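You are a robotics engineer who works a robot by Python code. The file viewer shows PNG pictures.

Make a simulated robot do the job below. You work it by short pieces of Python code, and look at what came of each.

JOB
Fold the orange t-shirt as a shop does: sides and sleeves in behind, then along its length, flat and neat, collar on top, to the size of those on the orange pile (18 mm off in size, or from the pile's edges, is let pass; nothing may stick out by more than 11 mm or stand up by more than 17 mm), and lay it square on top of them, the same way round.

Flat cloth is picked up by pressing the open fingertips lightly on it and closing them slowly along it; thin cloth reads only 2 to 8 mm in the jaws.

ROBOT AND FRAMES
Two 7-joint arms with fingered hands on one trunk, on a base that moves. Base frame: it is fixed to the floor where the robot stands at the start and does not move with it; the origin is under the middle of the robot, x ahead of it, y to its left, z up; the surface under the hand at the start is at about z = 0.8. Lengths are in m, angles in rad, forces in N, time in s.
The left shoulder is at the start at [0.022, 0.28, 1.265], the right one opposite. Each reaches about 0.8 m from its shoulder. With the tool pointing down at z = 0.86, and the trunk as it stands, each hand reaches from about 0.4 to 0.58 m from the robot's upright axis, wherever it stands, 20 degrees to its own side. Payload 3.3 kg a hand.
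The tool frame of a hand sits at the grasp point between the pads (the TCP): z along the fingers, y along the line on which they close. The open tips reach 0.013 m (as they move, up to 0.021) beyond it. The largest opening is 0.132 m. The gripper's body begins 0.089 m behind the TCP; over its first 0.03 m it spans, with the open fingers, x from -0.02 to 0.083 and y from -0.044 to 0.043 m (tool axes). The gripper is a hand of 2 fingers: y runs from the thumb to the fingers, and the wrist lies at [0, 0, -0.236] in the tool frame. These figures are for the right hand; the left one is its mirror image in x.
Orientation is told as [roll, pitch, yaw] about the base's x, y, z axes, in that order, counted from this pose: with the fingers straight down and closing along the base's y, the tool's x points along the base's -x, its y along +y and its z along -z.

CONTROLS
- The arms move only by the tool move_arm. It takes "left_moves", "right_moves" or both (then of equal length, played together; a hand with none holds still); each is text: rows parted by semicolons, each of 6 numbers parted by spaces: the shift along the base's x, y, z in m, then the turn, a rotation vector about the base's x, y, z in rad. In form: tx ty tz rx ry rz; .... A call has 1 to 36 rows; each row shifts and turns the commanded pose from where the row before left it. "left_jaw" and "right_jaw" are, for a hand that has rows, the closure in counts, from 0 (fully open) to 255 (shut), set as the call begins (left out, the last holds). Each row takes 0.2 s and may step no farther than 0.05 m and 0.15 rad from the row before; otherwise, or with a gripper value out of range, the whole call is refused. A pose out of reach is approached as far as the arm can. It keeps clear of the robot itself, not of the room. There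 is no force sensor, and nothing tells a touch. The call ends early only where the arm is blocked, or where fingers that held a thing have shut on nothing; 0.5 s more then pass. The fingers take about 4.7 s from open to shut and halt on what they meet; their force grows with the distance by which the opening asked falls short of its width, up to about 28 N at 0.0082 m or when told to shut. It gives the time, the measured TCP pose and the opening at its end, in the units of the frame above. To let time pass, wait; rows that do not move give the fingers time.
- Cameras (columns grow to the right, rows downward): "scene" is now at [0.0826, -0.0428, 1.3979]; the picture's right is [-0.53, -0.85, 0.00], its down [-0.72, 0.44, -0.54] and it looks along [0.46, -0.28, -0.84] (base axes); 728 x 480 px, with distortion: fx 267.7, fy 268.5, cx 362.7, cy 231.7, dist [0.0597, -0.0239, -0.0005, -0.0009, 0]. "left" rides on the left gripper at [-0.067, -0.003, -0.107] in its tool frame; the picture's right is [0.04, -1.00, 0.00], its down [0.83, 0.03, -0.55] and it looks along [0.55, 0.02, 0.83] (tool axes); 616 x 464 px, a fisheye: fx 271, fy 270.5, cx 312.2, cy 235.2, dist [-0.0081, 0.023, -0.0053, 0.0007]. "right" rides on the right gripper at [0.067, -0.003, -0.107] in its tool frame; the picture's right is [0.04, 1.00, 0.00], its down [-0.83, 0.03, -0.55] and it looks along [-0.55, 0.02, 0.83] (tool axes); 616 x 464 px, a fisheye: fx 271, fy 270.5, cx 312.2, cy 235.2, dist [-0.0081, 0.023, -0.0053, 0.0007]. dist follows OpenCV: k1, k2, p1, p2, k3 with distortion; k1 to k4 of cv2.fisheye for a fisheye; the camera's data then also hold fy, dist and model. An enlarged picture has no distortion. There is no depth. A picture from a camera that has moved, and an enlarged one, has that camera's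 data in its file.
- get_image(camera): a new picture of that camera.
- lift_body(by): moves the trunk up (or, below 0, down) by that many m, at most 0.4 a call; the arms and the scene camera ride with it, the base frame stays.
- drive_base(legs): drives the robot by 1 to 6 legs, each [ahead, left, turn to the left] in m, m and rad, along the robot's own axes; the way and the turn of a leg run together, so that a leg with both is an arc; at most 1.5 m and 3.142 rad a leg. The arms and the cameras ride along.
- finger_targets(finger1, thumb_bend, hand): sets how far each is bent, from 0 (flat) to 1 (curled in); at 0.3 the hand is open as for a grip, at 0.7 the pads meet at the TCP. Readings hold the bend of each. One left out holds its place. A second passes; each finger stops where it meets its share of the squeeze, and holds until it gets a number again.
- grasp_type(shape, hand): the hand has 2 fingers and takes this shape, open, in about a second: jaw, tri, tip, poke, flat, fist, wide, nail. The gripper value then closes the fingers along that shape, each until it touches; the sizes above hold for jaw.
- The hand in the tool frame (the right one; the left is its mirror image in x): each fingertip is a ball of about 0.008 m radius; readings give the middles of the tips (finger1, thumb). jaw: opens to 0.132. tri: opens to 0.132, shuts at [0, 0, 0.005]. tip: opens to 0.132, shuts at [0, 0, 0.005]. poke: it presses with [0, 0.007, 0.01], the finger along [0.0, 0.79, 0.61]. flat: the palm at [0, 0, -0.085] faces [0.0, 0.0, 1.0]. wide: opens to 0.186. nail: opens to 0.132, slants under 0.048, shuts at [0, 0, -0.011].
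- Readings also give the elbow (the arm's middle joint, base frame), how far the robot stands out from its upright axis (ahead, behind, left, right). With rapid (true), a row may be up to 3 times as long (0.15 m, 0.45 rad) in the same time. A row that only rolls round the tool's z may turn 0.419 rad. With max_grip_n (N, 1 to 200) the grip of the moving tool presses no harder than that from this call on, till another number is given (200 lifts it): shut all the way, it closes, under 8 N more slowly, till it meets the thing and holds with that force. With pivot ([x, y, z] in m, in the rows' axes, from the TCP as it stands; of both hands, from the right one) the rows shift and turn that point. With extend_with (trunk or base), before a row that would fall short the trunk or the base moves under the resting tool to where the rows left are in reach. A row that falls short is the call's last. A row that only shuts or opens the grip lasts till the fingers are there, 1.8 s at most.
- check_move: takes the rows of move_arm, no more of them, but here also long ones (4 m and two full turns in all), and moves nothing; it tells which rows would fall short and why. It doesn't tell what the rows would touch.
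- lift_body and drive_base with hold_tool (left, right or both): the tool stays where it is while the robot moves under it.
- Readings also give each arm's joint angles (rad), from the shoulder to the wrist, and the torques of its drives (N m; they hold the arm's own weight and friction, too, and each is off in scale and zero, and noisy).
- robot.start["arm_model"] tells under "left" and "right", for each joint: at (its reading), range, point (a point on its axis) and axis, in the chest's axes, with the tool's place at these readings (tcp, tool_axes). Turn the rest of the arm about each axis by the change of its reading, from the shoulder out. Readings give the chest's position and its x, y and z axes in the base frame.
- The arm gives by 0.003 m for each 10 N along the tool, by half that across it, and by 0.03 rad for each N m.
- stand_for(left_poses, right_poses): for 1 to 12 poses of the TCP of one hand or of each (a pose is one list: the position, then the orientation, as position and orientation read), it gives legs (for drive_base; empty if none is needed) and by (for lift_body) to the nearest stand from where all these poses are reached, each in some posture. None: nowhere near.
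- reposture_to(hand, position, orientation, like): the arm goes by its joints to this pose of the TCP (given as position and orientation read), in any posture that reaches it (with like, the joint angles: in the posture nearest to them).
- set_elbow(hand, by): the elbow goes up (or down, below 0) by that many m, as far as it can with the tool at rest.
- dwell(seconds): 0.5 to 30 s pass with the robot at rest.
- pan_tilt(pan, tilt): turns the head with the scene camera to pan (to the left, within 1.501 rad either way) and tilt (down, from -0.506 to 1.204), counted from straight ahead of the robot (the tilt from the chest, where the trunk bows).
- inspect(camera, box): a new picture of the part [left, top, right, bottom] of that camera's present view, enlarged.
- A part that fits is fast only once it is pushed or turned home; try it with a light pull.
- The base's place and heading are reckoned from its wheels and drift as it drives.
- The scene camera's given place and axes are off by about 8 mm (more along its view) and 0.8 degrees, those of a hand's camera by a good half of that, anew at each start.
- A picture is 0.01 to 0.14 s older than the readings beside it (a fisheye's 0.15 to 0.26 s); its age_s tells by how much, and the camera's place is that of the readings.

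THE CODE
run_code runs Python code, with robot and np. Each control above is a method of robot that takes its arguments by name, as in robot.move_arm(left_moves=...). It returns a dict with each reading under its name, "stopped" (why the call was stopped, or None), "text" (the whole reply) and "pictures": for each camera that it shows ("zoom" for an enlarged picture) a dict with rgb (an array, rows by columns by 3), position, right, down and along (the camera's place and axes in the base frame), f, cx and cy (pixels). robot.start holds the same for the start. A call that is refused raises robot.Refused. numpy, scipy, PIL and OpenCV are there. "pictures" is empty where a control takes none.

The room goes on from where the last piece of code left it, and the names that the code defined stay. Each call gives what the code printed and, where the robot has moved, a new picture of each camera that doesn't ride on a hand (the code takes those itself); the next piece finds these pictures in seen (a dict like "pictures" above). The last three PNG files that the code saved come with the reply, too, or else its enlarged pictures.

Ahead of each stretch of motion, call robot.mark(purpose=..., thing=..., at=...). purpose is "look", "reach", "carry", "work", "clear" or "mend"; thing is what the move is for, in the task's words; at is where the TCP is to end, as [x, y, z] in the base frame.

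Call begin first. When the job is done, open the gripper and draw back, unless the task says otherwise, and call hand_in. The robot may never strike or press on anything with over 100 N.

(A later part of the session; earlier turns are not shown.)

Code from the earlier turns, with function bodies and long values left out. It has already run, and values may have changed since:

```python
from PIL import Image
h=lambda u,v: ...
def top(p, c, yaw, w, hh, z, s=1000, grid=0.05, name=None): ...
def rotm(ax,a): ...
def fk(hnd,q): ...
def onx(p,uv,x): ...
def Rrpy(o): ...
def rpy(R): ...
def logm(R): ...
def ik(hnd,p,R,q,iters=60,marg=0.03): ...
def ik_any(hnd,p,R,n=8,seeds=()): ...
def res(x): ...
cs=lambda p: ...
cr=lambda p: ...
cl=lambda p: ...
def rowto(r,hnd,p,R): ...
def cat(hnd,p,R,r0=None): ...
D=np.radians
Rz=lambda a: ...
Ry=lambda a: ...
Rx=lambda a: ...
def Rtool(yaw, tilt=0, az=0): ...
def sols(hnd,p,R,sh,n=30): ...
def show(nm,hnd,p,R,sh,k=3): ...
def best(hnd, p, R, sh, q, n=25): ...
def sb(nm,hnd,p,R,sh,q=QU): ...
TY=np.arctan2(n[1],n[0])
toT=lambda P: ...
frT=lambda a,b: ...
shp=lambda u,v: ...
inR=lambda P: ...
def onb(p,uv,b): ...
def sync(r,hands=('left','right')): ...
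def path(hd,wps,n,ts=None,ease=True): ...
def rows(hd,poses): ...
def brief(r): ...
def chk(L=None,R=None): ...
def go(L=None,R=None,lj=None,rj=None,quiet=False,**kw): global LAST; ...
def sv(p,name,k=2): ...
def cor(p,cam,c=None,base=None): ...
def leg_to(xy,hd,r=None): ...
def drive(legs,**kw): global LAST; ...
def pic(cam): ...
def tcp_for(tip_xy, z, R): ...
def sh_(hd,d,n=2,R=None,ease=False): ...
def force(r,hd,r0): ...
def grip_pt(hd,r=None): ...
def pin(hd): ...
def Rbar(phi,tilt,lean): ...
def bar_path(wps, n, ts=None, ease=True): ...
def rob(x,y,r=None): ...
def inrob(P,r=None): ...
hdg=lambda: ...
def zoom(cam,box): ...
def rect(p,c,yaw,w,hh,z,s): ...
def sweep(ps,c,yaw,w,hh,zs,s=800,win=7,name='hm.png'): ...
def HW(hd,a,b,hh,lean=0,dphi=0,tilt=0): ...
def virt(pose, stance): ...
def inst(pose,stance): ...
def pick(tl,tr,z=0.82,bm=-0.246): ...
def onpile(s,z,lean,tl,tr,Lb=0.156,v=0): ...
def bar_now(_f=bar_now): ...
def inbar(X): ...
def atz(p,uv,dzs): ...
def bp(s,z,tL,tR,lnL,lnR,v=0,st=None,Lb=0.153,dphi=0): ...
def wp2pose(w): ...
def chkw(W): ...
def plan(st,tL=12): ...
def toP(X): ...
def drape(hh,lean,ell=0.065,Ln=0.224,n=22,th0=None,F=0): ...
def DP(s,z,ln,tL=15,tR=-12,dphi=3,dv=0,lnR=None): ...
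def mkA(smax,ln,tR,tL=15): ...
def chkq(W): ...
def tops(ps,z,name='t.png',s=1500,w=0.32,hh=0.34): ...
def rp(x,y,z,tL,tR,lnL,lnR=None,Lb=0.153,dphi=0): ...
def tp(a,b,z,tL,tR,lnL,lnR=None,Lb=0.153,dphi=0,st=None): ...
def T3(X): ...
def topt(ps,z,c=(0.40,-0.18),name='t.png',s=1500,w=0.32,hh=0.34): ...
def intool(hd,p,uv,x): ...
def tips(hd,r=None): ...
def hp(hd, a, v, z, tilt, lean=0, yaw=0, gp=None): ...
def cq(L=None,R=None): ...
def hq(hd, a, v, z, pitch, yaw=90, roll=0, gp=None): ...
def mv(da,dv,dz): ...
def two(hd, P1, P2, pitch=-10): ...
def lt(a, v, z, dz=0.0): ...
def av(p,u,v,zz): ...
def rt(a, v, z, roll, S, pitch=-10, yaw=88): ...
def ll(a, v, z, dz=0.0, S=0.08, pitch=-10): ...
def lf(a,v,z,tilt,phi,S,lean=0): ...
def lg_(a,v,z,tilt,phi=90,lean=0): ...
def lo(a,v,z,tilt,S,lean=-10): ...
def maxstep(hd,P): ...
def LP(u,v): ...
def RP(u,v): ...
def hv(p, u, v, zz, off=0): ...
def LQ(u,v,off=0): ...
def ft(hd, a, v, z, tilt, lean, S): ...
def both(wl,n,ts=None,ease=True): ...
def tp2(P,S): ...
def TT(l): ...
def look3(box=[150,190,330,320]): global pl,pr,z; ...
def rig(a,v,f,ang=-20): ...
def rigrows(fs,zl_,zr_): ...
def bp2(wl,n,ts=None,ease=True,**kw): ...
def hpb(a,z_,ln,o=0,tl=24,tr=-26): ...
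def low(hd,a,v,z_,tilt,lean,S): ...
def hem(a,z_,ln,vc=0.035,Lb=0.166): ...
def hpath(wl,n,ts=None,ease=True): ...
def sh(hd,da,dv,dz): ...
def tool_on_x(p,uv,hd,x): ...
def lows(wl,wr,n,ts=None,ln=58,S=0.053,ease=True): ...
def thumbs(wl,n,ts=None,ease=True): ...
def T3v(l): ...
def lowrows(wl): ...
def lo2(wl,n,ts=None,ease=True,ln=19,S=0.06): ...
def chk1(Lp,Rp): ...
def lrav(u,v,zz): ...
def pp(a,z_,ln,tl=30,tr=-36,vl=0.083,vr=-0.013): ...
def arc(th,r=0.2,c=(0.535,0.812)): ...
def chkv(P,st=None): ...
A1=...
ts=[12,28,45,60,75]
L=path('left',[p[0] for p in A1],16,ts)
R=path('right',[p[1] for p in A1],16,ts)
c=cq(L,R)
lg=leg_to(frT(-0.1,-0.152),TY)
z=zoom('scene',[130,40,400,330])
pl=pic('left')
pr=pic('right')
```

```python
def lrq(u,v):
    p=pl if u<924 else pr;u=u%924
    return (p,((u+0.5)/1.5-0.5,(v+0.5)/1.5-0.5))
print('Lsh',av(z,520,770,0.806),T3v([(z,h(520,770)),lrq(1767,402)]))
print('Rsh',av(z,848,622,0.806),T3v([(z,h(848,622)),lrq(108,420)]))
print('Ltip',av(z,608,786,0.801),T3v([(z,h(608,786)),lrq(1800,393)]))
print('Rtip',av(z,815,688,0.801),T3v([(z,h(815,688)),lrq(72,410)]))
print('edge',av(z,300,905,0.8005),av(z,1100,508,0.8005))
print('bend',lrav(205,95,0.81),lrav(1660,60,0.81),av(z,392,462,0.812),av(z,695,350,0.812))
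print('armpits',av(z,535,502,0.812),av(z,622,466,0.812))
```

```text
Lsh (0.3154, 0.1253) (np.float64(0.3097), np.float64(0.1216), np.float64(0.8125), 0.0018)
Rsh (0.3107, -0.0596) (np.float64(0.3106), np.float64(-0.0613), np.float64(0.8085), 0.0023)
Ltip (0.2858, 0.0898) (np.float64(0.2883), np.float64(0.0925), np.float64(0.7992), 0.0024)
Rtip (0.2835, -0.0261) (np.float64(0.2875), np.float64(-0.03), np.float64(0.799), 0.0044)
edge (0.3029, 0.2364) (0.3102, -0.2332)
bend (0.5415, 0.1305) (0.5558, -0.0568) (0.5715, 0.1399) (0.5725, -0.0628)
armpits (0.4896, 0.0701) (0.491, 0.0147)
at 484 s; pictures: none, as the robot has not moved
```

```python
C=(0.538,0.813)
A2=[pp(*arc(90,0.198,C),37,25,-32,0.084,-0.010),pp(*arc(110,0.198,C),43,24,-31,0.083,-0.011),pp(*arc(135,0.198,C),50,24,-31,0.081,-0.013),pp(*arc(158,0.199,C),55,24,-31,0.0795,-0.0145)]
ts=[16,36,61,84]
L=path('left',[p[0] for p in A2],17,ts);R=path('right',[p[1] for p in A2],17,ts)
c=cq(L,R);print(c)
if 'every row' in c:
    go(L,R)
    print(tips('left'),tips('right'))
    look3([170,120,340,300])
```

```text
every row is in reach
t 488.0 stopped None base [-0.1455, -0.0995, -0.405] chest [-0.1326, -0.1061, 1.1163]
  left [0.2801, -0.2262, 0.8898] T [ 0.3465 -0.0977] err [-0.0026  0.002  -0.0004] 0.004 gap 0.006 
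     q [1.777, 0.332, -1.939, 2.276, -0.923, -1.091, -0.091] tau [12.43, 0.05, 6.21, 0.1, 0.44, -0.61, -0.05] 
     tips [[-0.0001, 0.0075, 0.0028], [-0.0003, -0.0096, 0.0038]] [0.71, 0.68]
  right [0.2403, -0.3186, 0.8895] T [ 0.3463 -0.1983] err [-0.0038  0.0003 -0.0005] 0.003 gap 0.0056 
     q [1.417, 0.634, -1.681, 2.278, -0.45, -1.011, -0.927] tau [10.74, 0.02, 5.02, 1.94, 1.0, -0.25, -0.01] 
     tips [[0.0001, 0.0081, 0.0029], [0.0002, -0.0091, 0.0042]] [0.71, 0.69]
[[0.3444, -0.0987, 0.8822], [0.355, -0.0989, 0.8956]] [[0.3437, -0.1969, 0.8814], [0.3546, -0.1963, 0.8948]]
at 488 s; pictures: scene, lr.png, z.png
```

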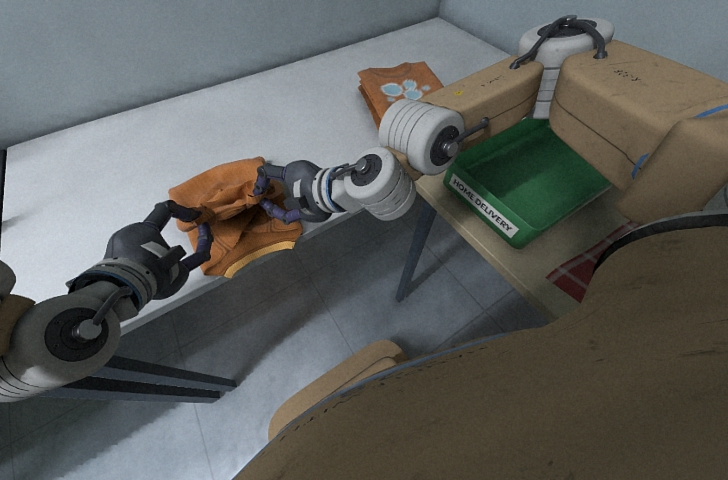

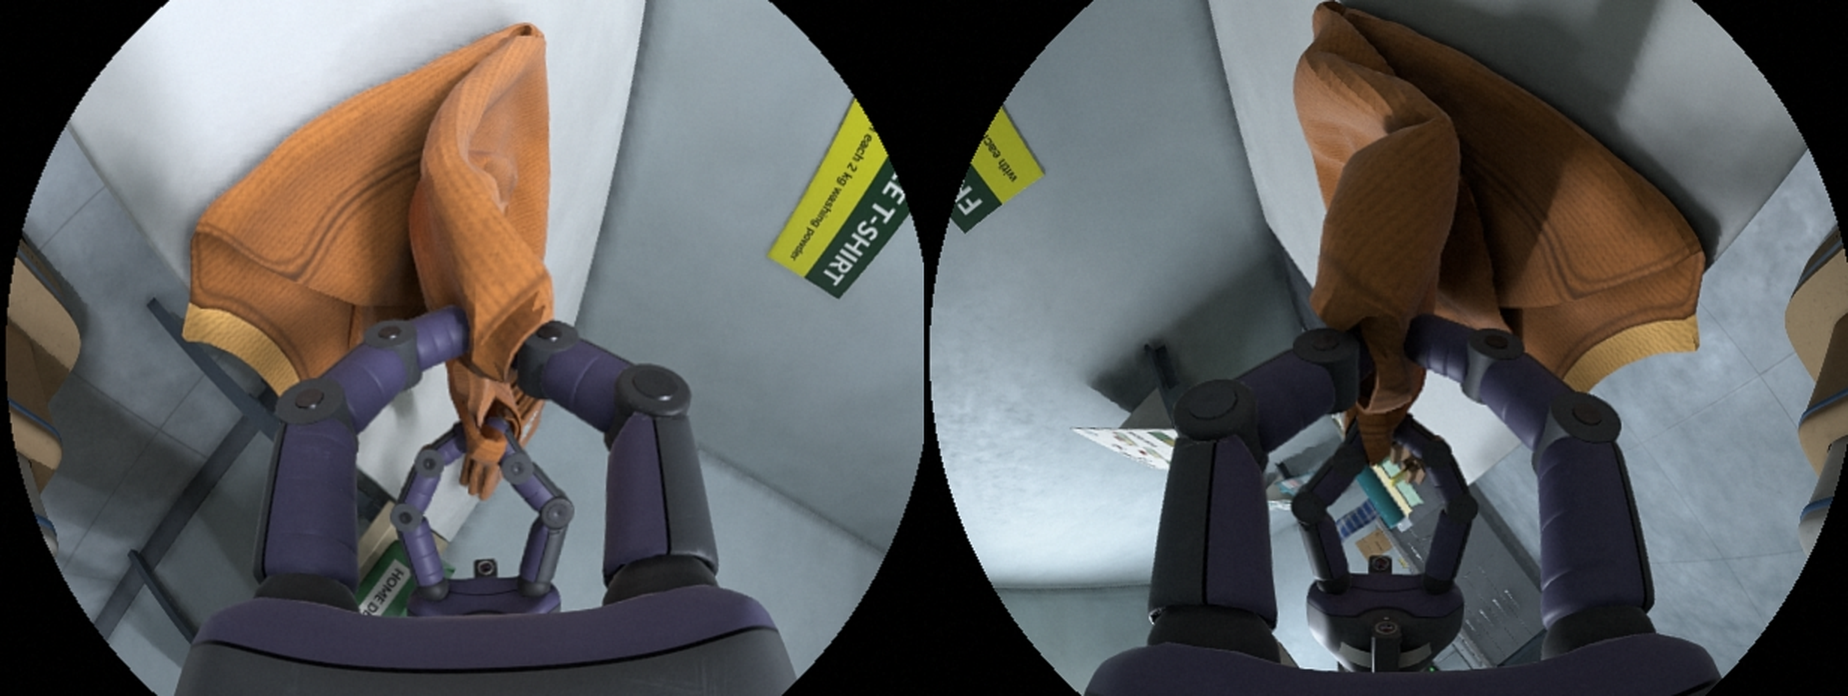

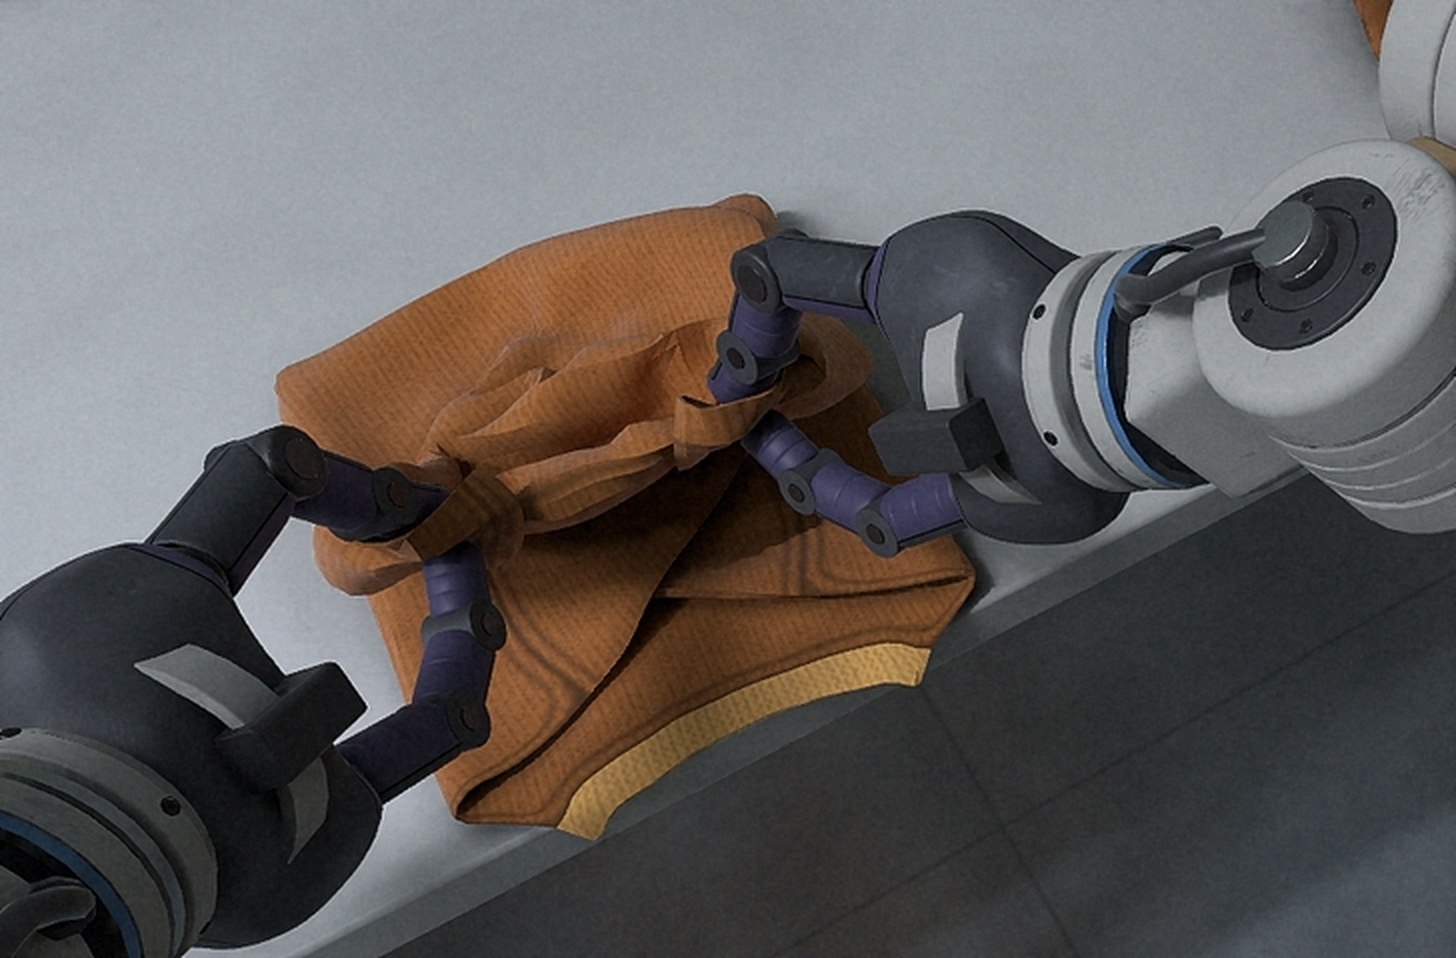

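```python
print('fold L',T3v([(z,h(277,380)),lrq(535,27)]),av(z,277,380,0.82))
print('fold R',T3v([(z,h(752,195)),lrq(1325,5)]),av(z,752,195,0.82))
print('fold mid',av(z,530,245,0.83),av(z,530,245,0.84))
z2=zoom('scene',[180,150,290,240]);sv(z2,'z2.png',2)
zl=zoom('left',[220,10,440,260]);zr=zoom('right',[190,0,410,250])
Image.fromarray(np.hstack([zl['rgb'],zr['rgb']])).resize((1848,924),Image.LANCZOS).save('lr.png')
```

```text
fold L (np.float64(0.5256), np.float64(0.1336), np.float64(0.8194), 0.0014) (0.5268, 0.1344)
fold R (np.float64(0.5334), np.float64(-0.0575), np.float64(0.8152), 0.0018) (0.5299, -0.058)
fold mid (0.5364, 0.0298) (0.5235, 0.0288)
at 488 s; pictures: z2.png, lr.png
```

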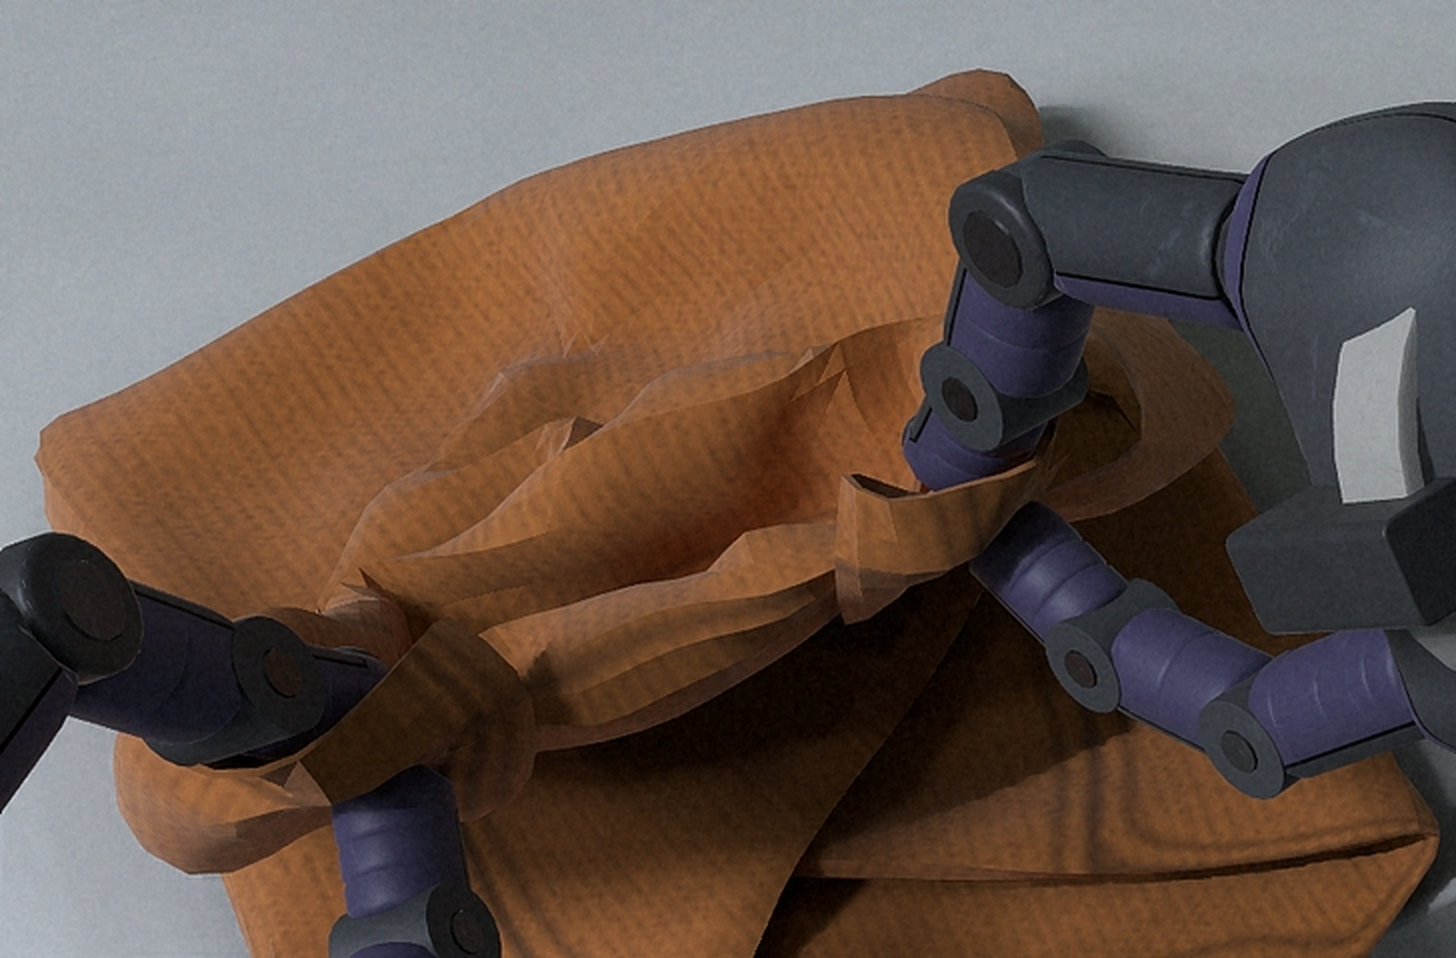

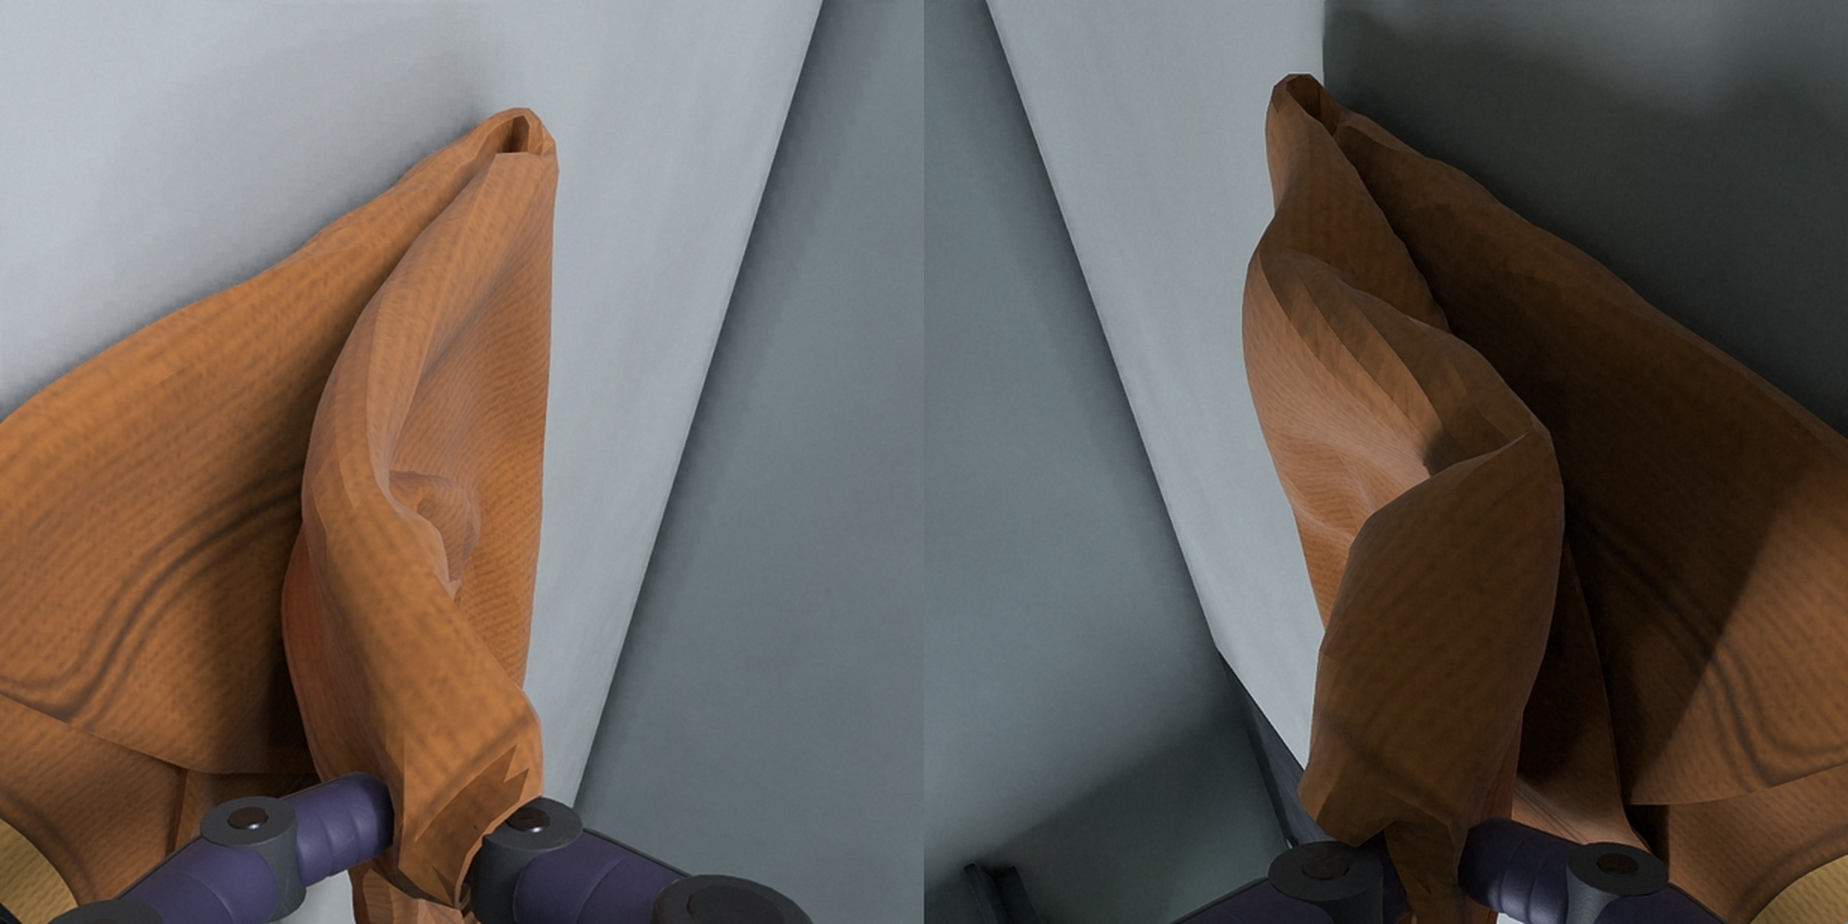

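```python
A3=[pp(0.343,0.865,55,24,-31,0.0795,-0.0135),pp(0.338,0.848,54,24,-31,0.0795,-0.0135)]
L=path('left',[p[0] for p in A3],5);R=path('right',[p[1] for p in A3],5)
c=cq(L,R);print(c)
if 'every row' in c:
    go(L,R,quiet=True)
    print(tips('left'),tips('right'))
    look3([170,130,330,290])
```

```text
every row is in reach
[[0.3284, -0.0978, 0.8429], [0.3392, -0.098, 0.8562]] [[0.3277, -0.1953, 0.8431], [0.3388, -0.1947, 0.8563]]
at 490 s; pictures: scene, lr.png, z.png
```

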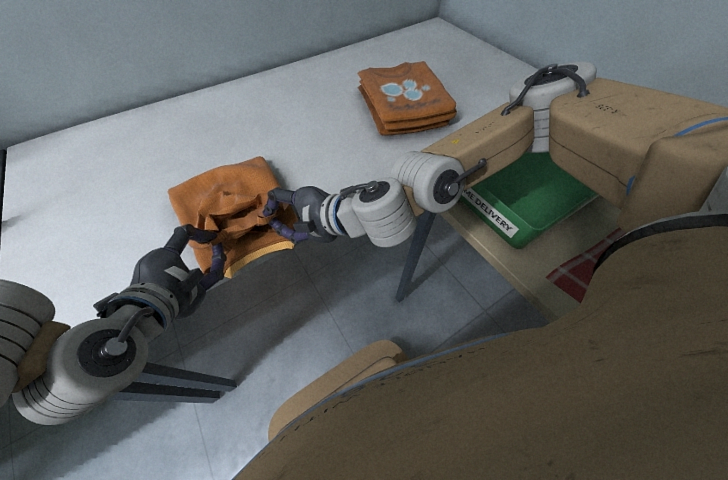

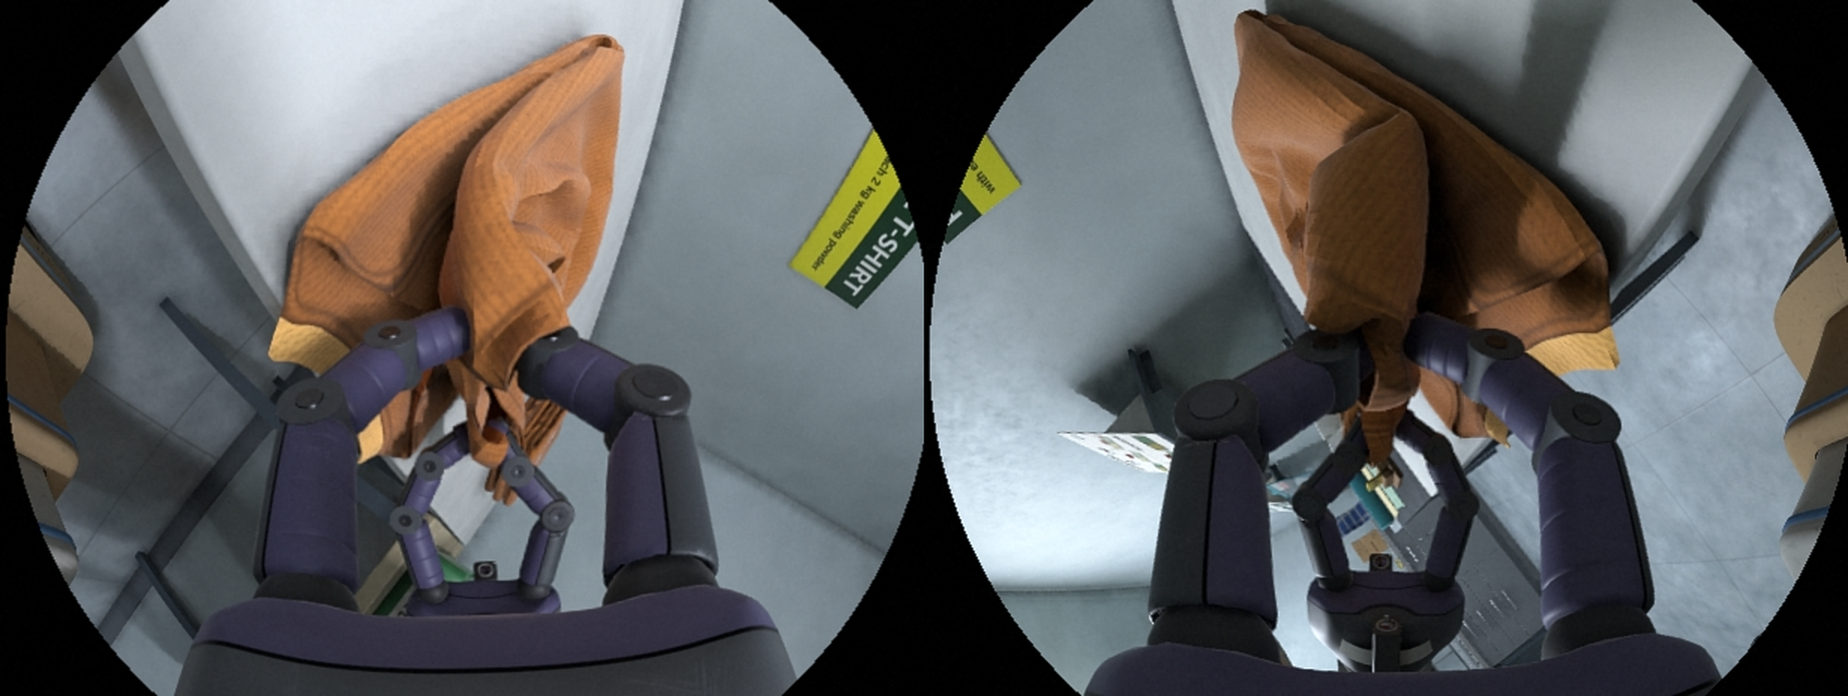

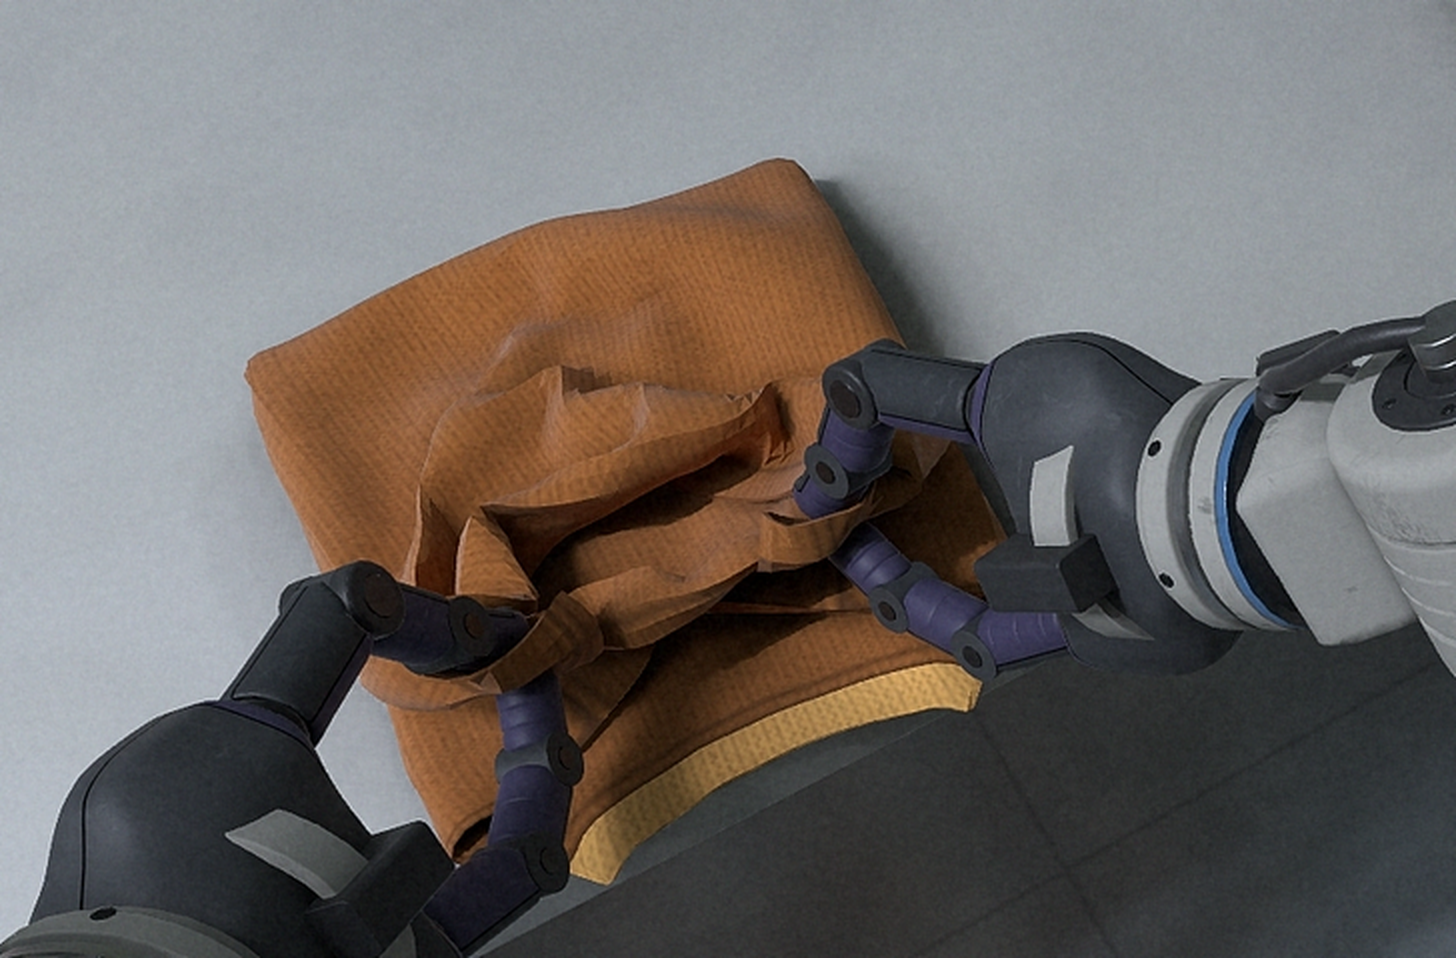

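```python
L,R=thumbs([(0.339,0.082,-0.015,0.866,0.866,54,0.031),(0.335,0.082,-0.015,0.875,0.875,54,0.045),(0.305,0.082,-0.015,0.876,0.876,54,0.045),(0.283,0.083,-0.017,0.886,0.886,52,0.045)],10,[0.25,0.5,0.78,1],ease=False)
c=cq(L,R);print(c)
if 'every row' in c:
    robot.mark(purpose='clear',thing='hem of the orange t-shirt',at=[float(x) for x in R[-1][0]])
    go(L,R,lj=200,rj=200,quiet=True)
    print(tips('left'),tips('right'))
    look3([170,130,330,290])
    top(z,frT(0.41,-0.147),TY,0.30,0.32,0.825,s=3000,grid=0.05,name='t.png')
```

```text
every row is in reach
[[0.2513, -0.096, 0.8497], [0.2796, -0.0962, 0.8864]] [[0.2511, -0.1989, 0.8514], [0.2789, -0.1985, 0.8873]]
at 494 s; pictures: scene, lr.png, z.png, t.png
```

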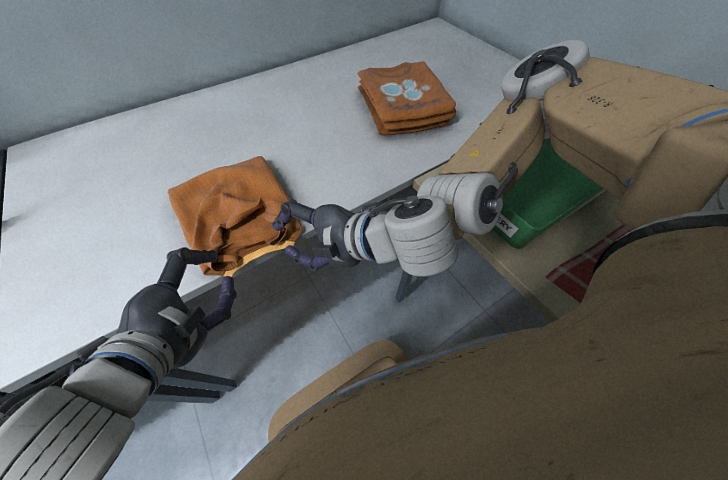

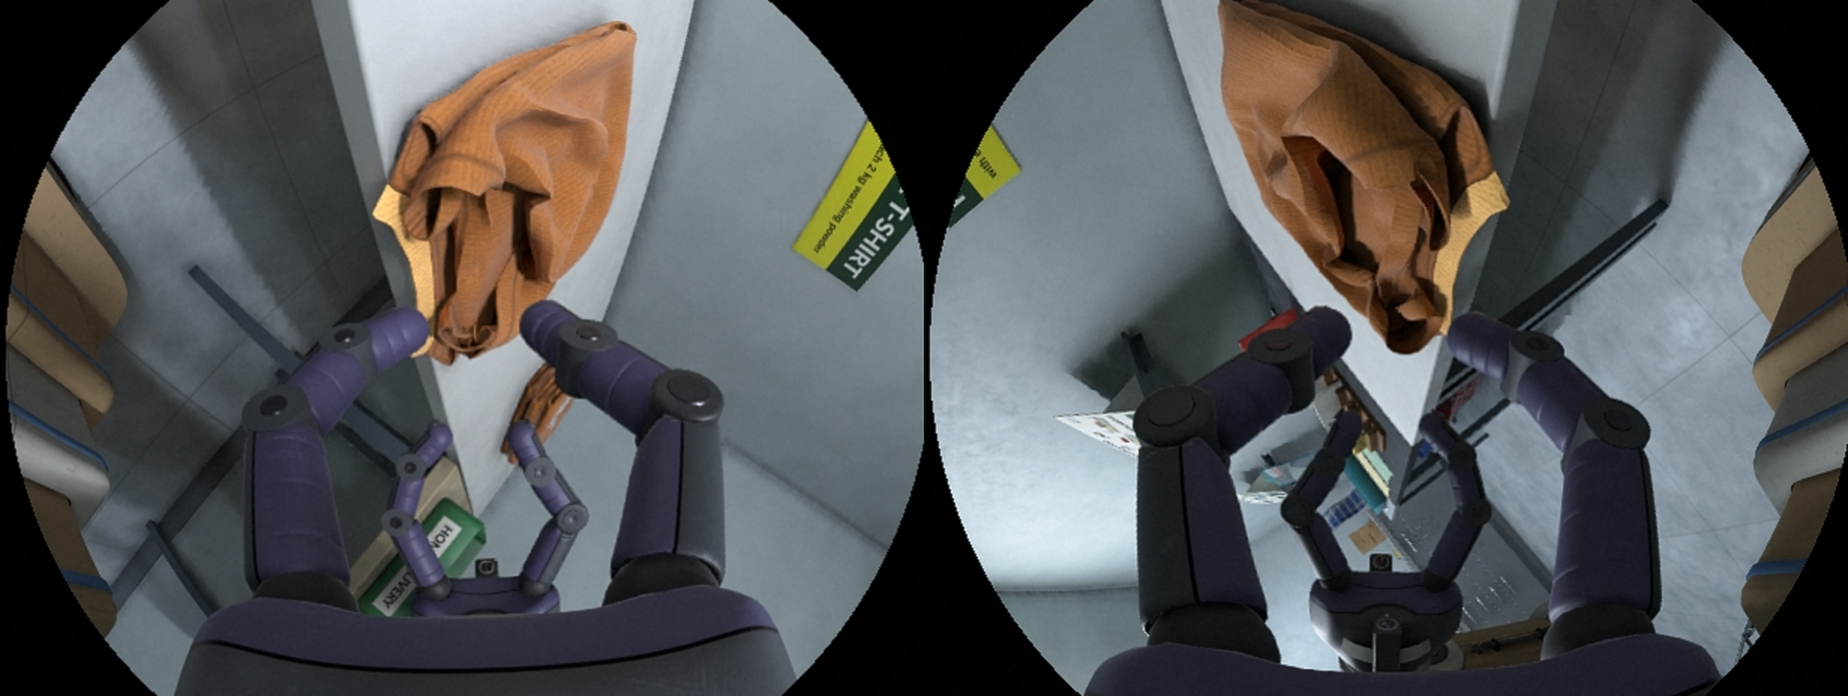

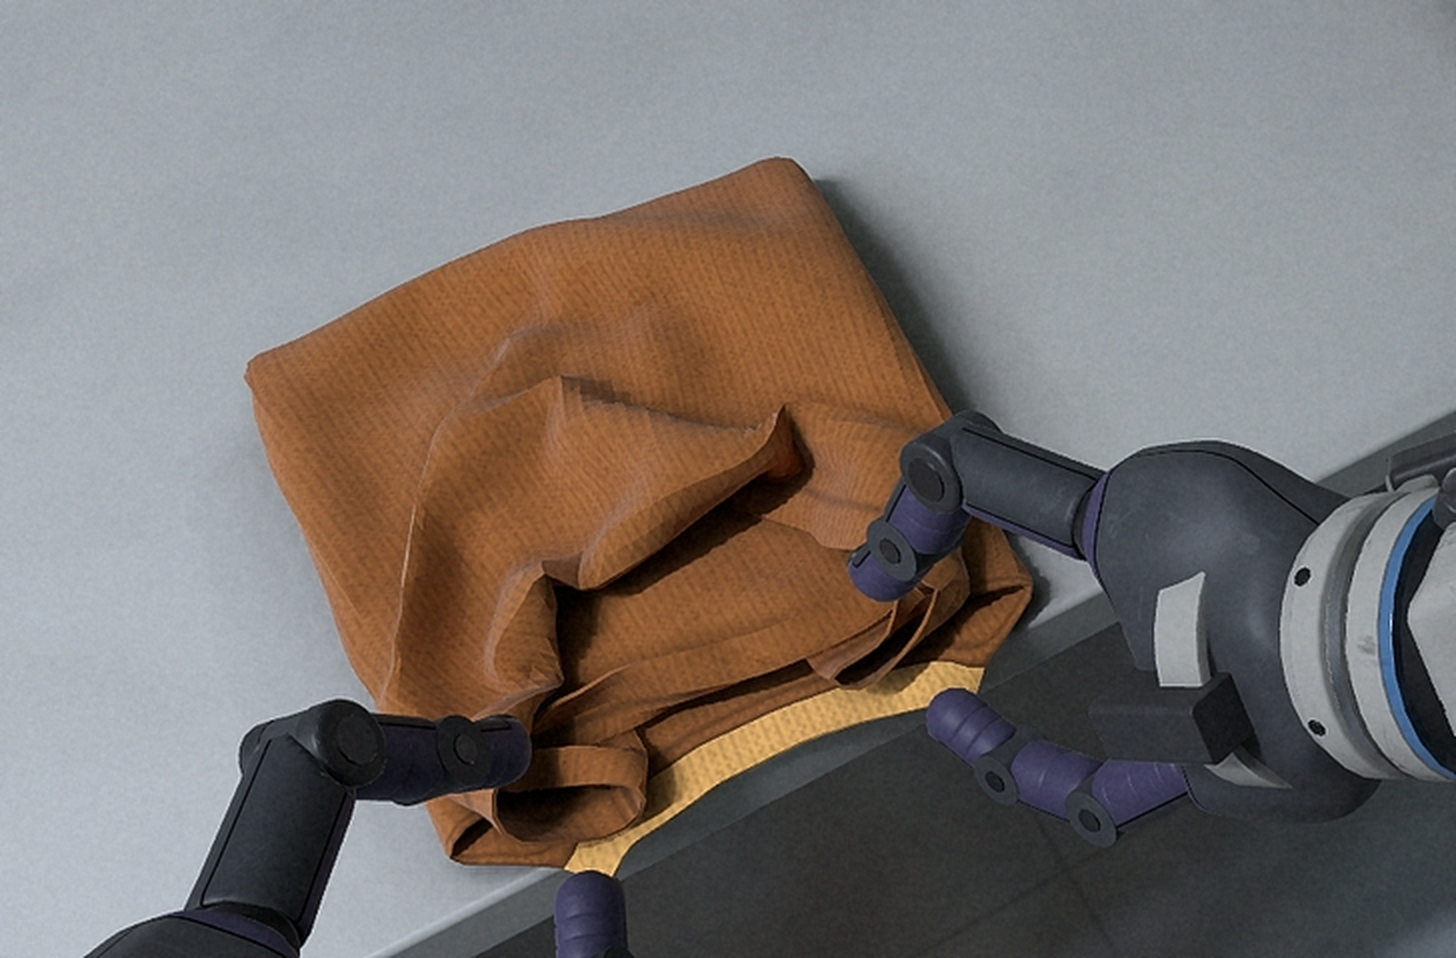

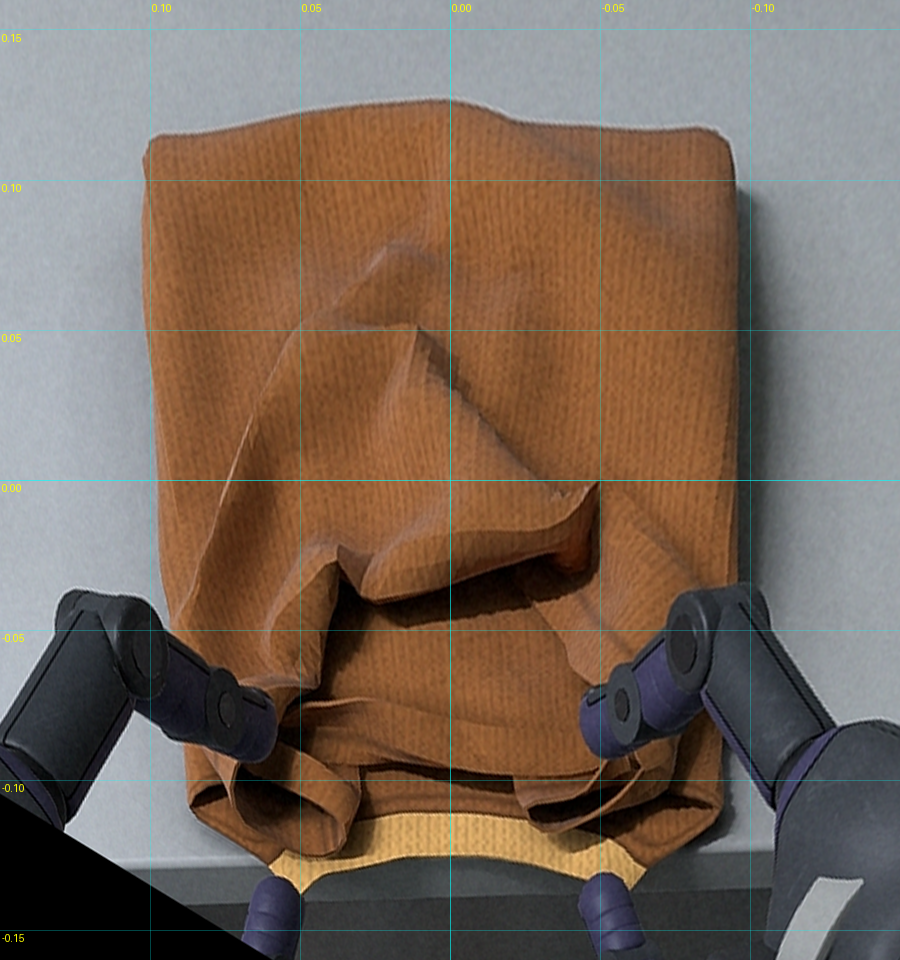

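```python
z2=zoom('scene',[190,180,300,280]);sv(z2,'z2.png',2)
zl=zoom('left',[240,40,440,250]);zr=zoom('right',[190,30,400,250])
sv(zl,'zl.png',2);sv(zr,'zr.png',2)
```

```text
at 494 s; pictures: z2.png, zl.png, zr.png
```

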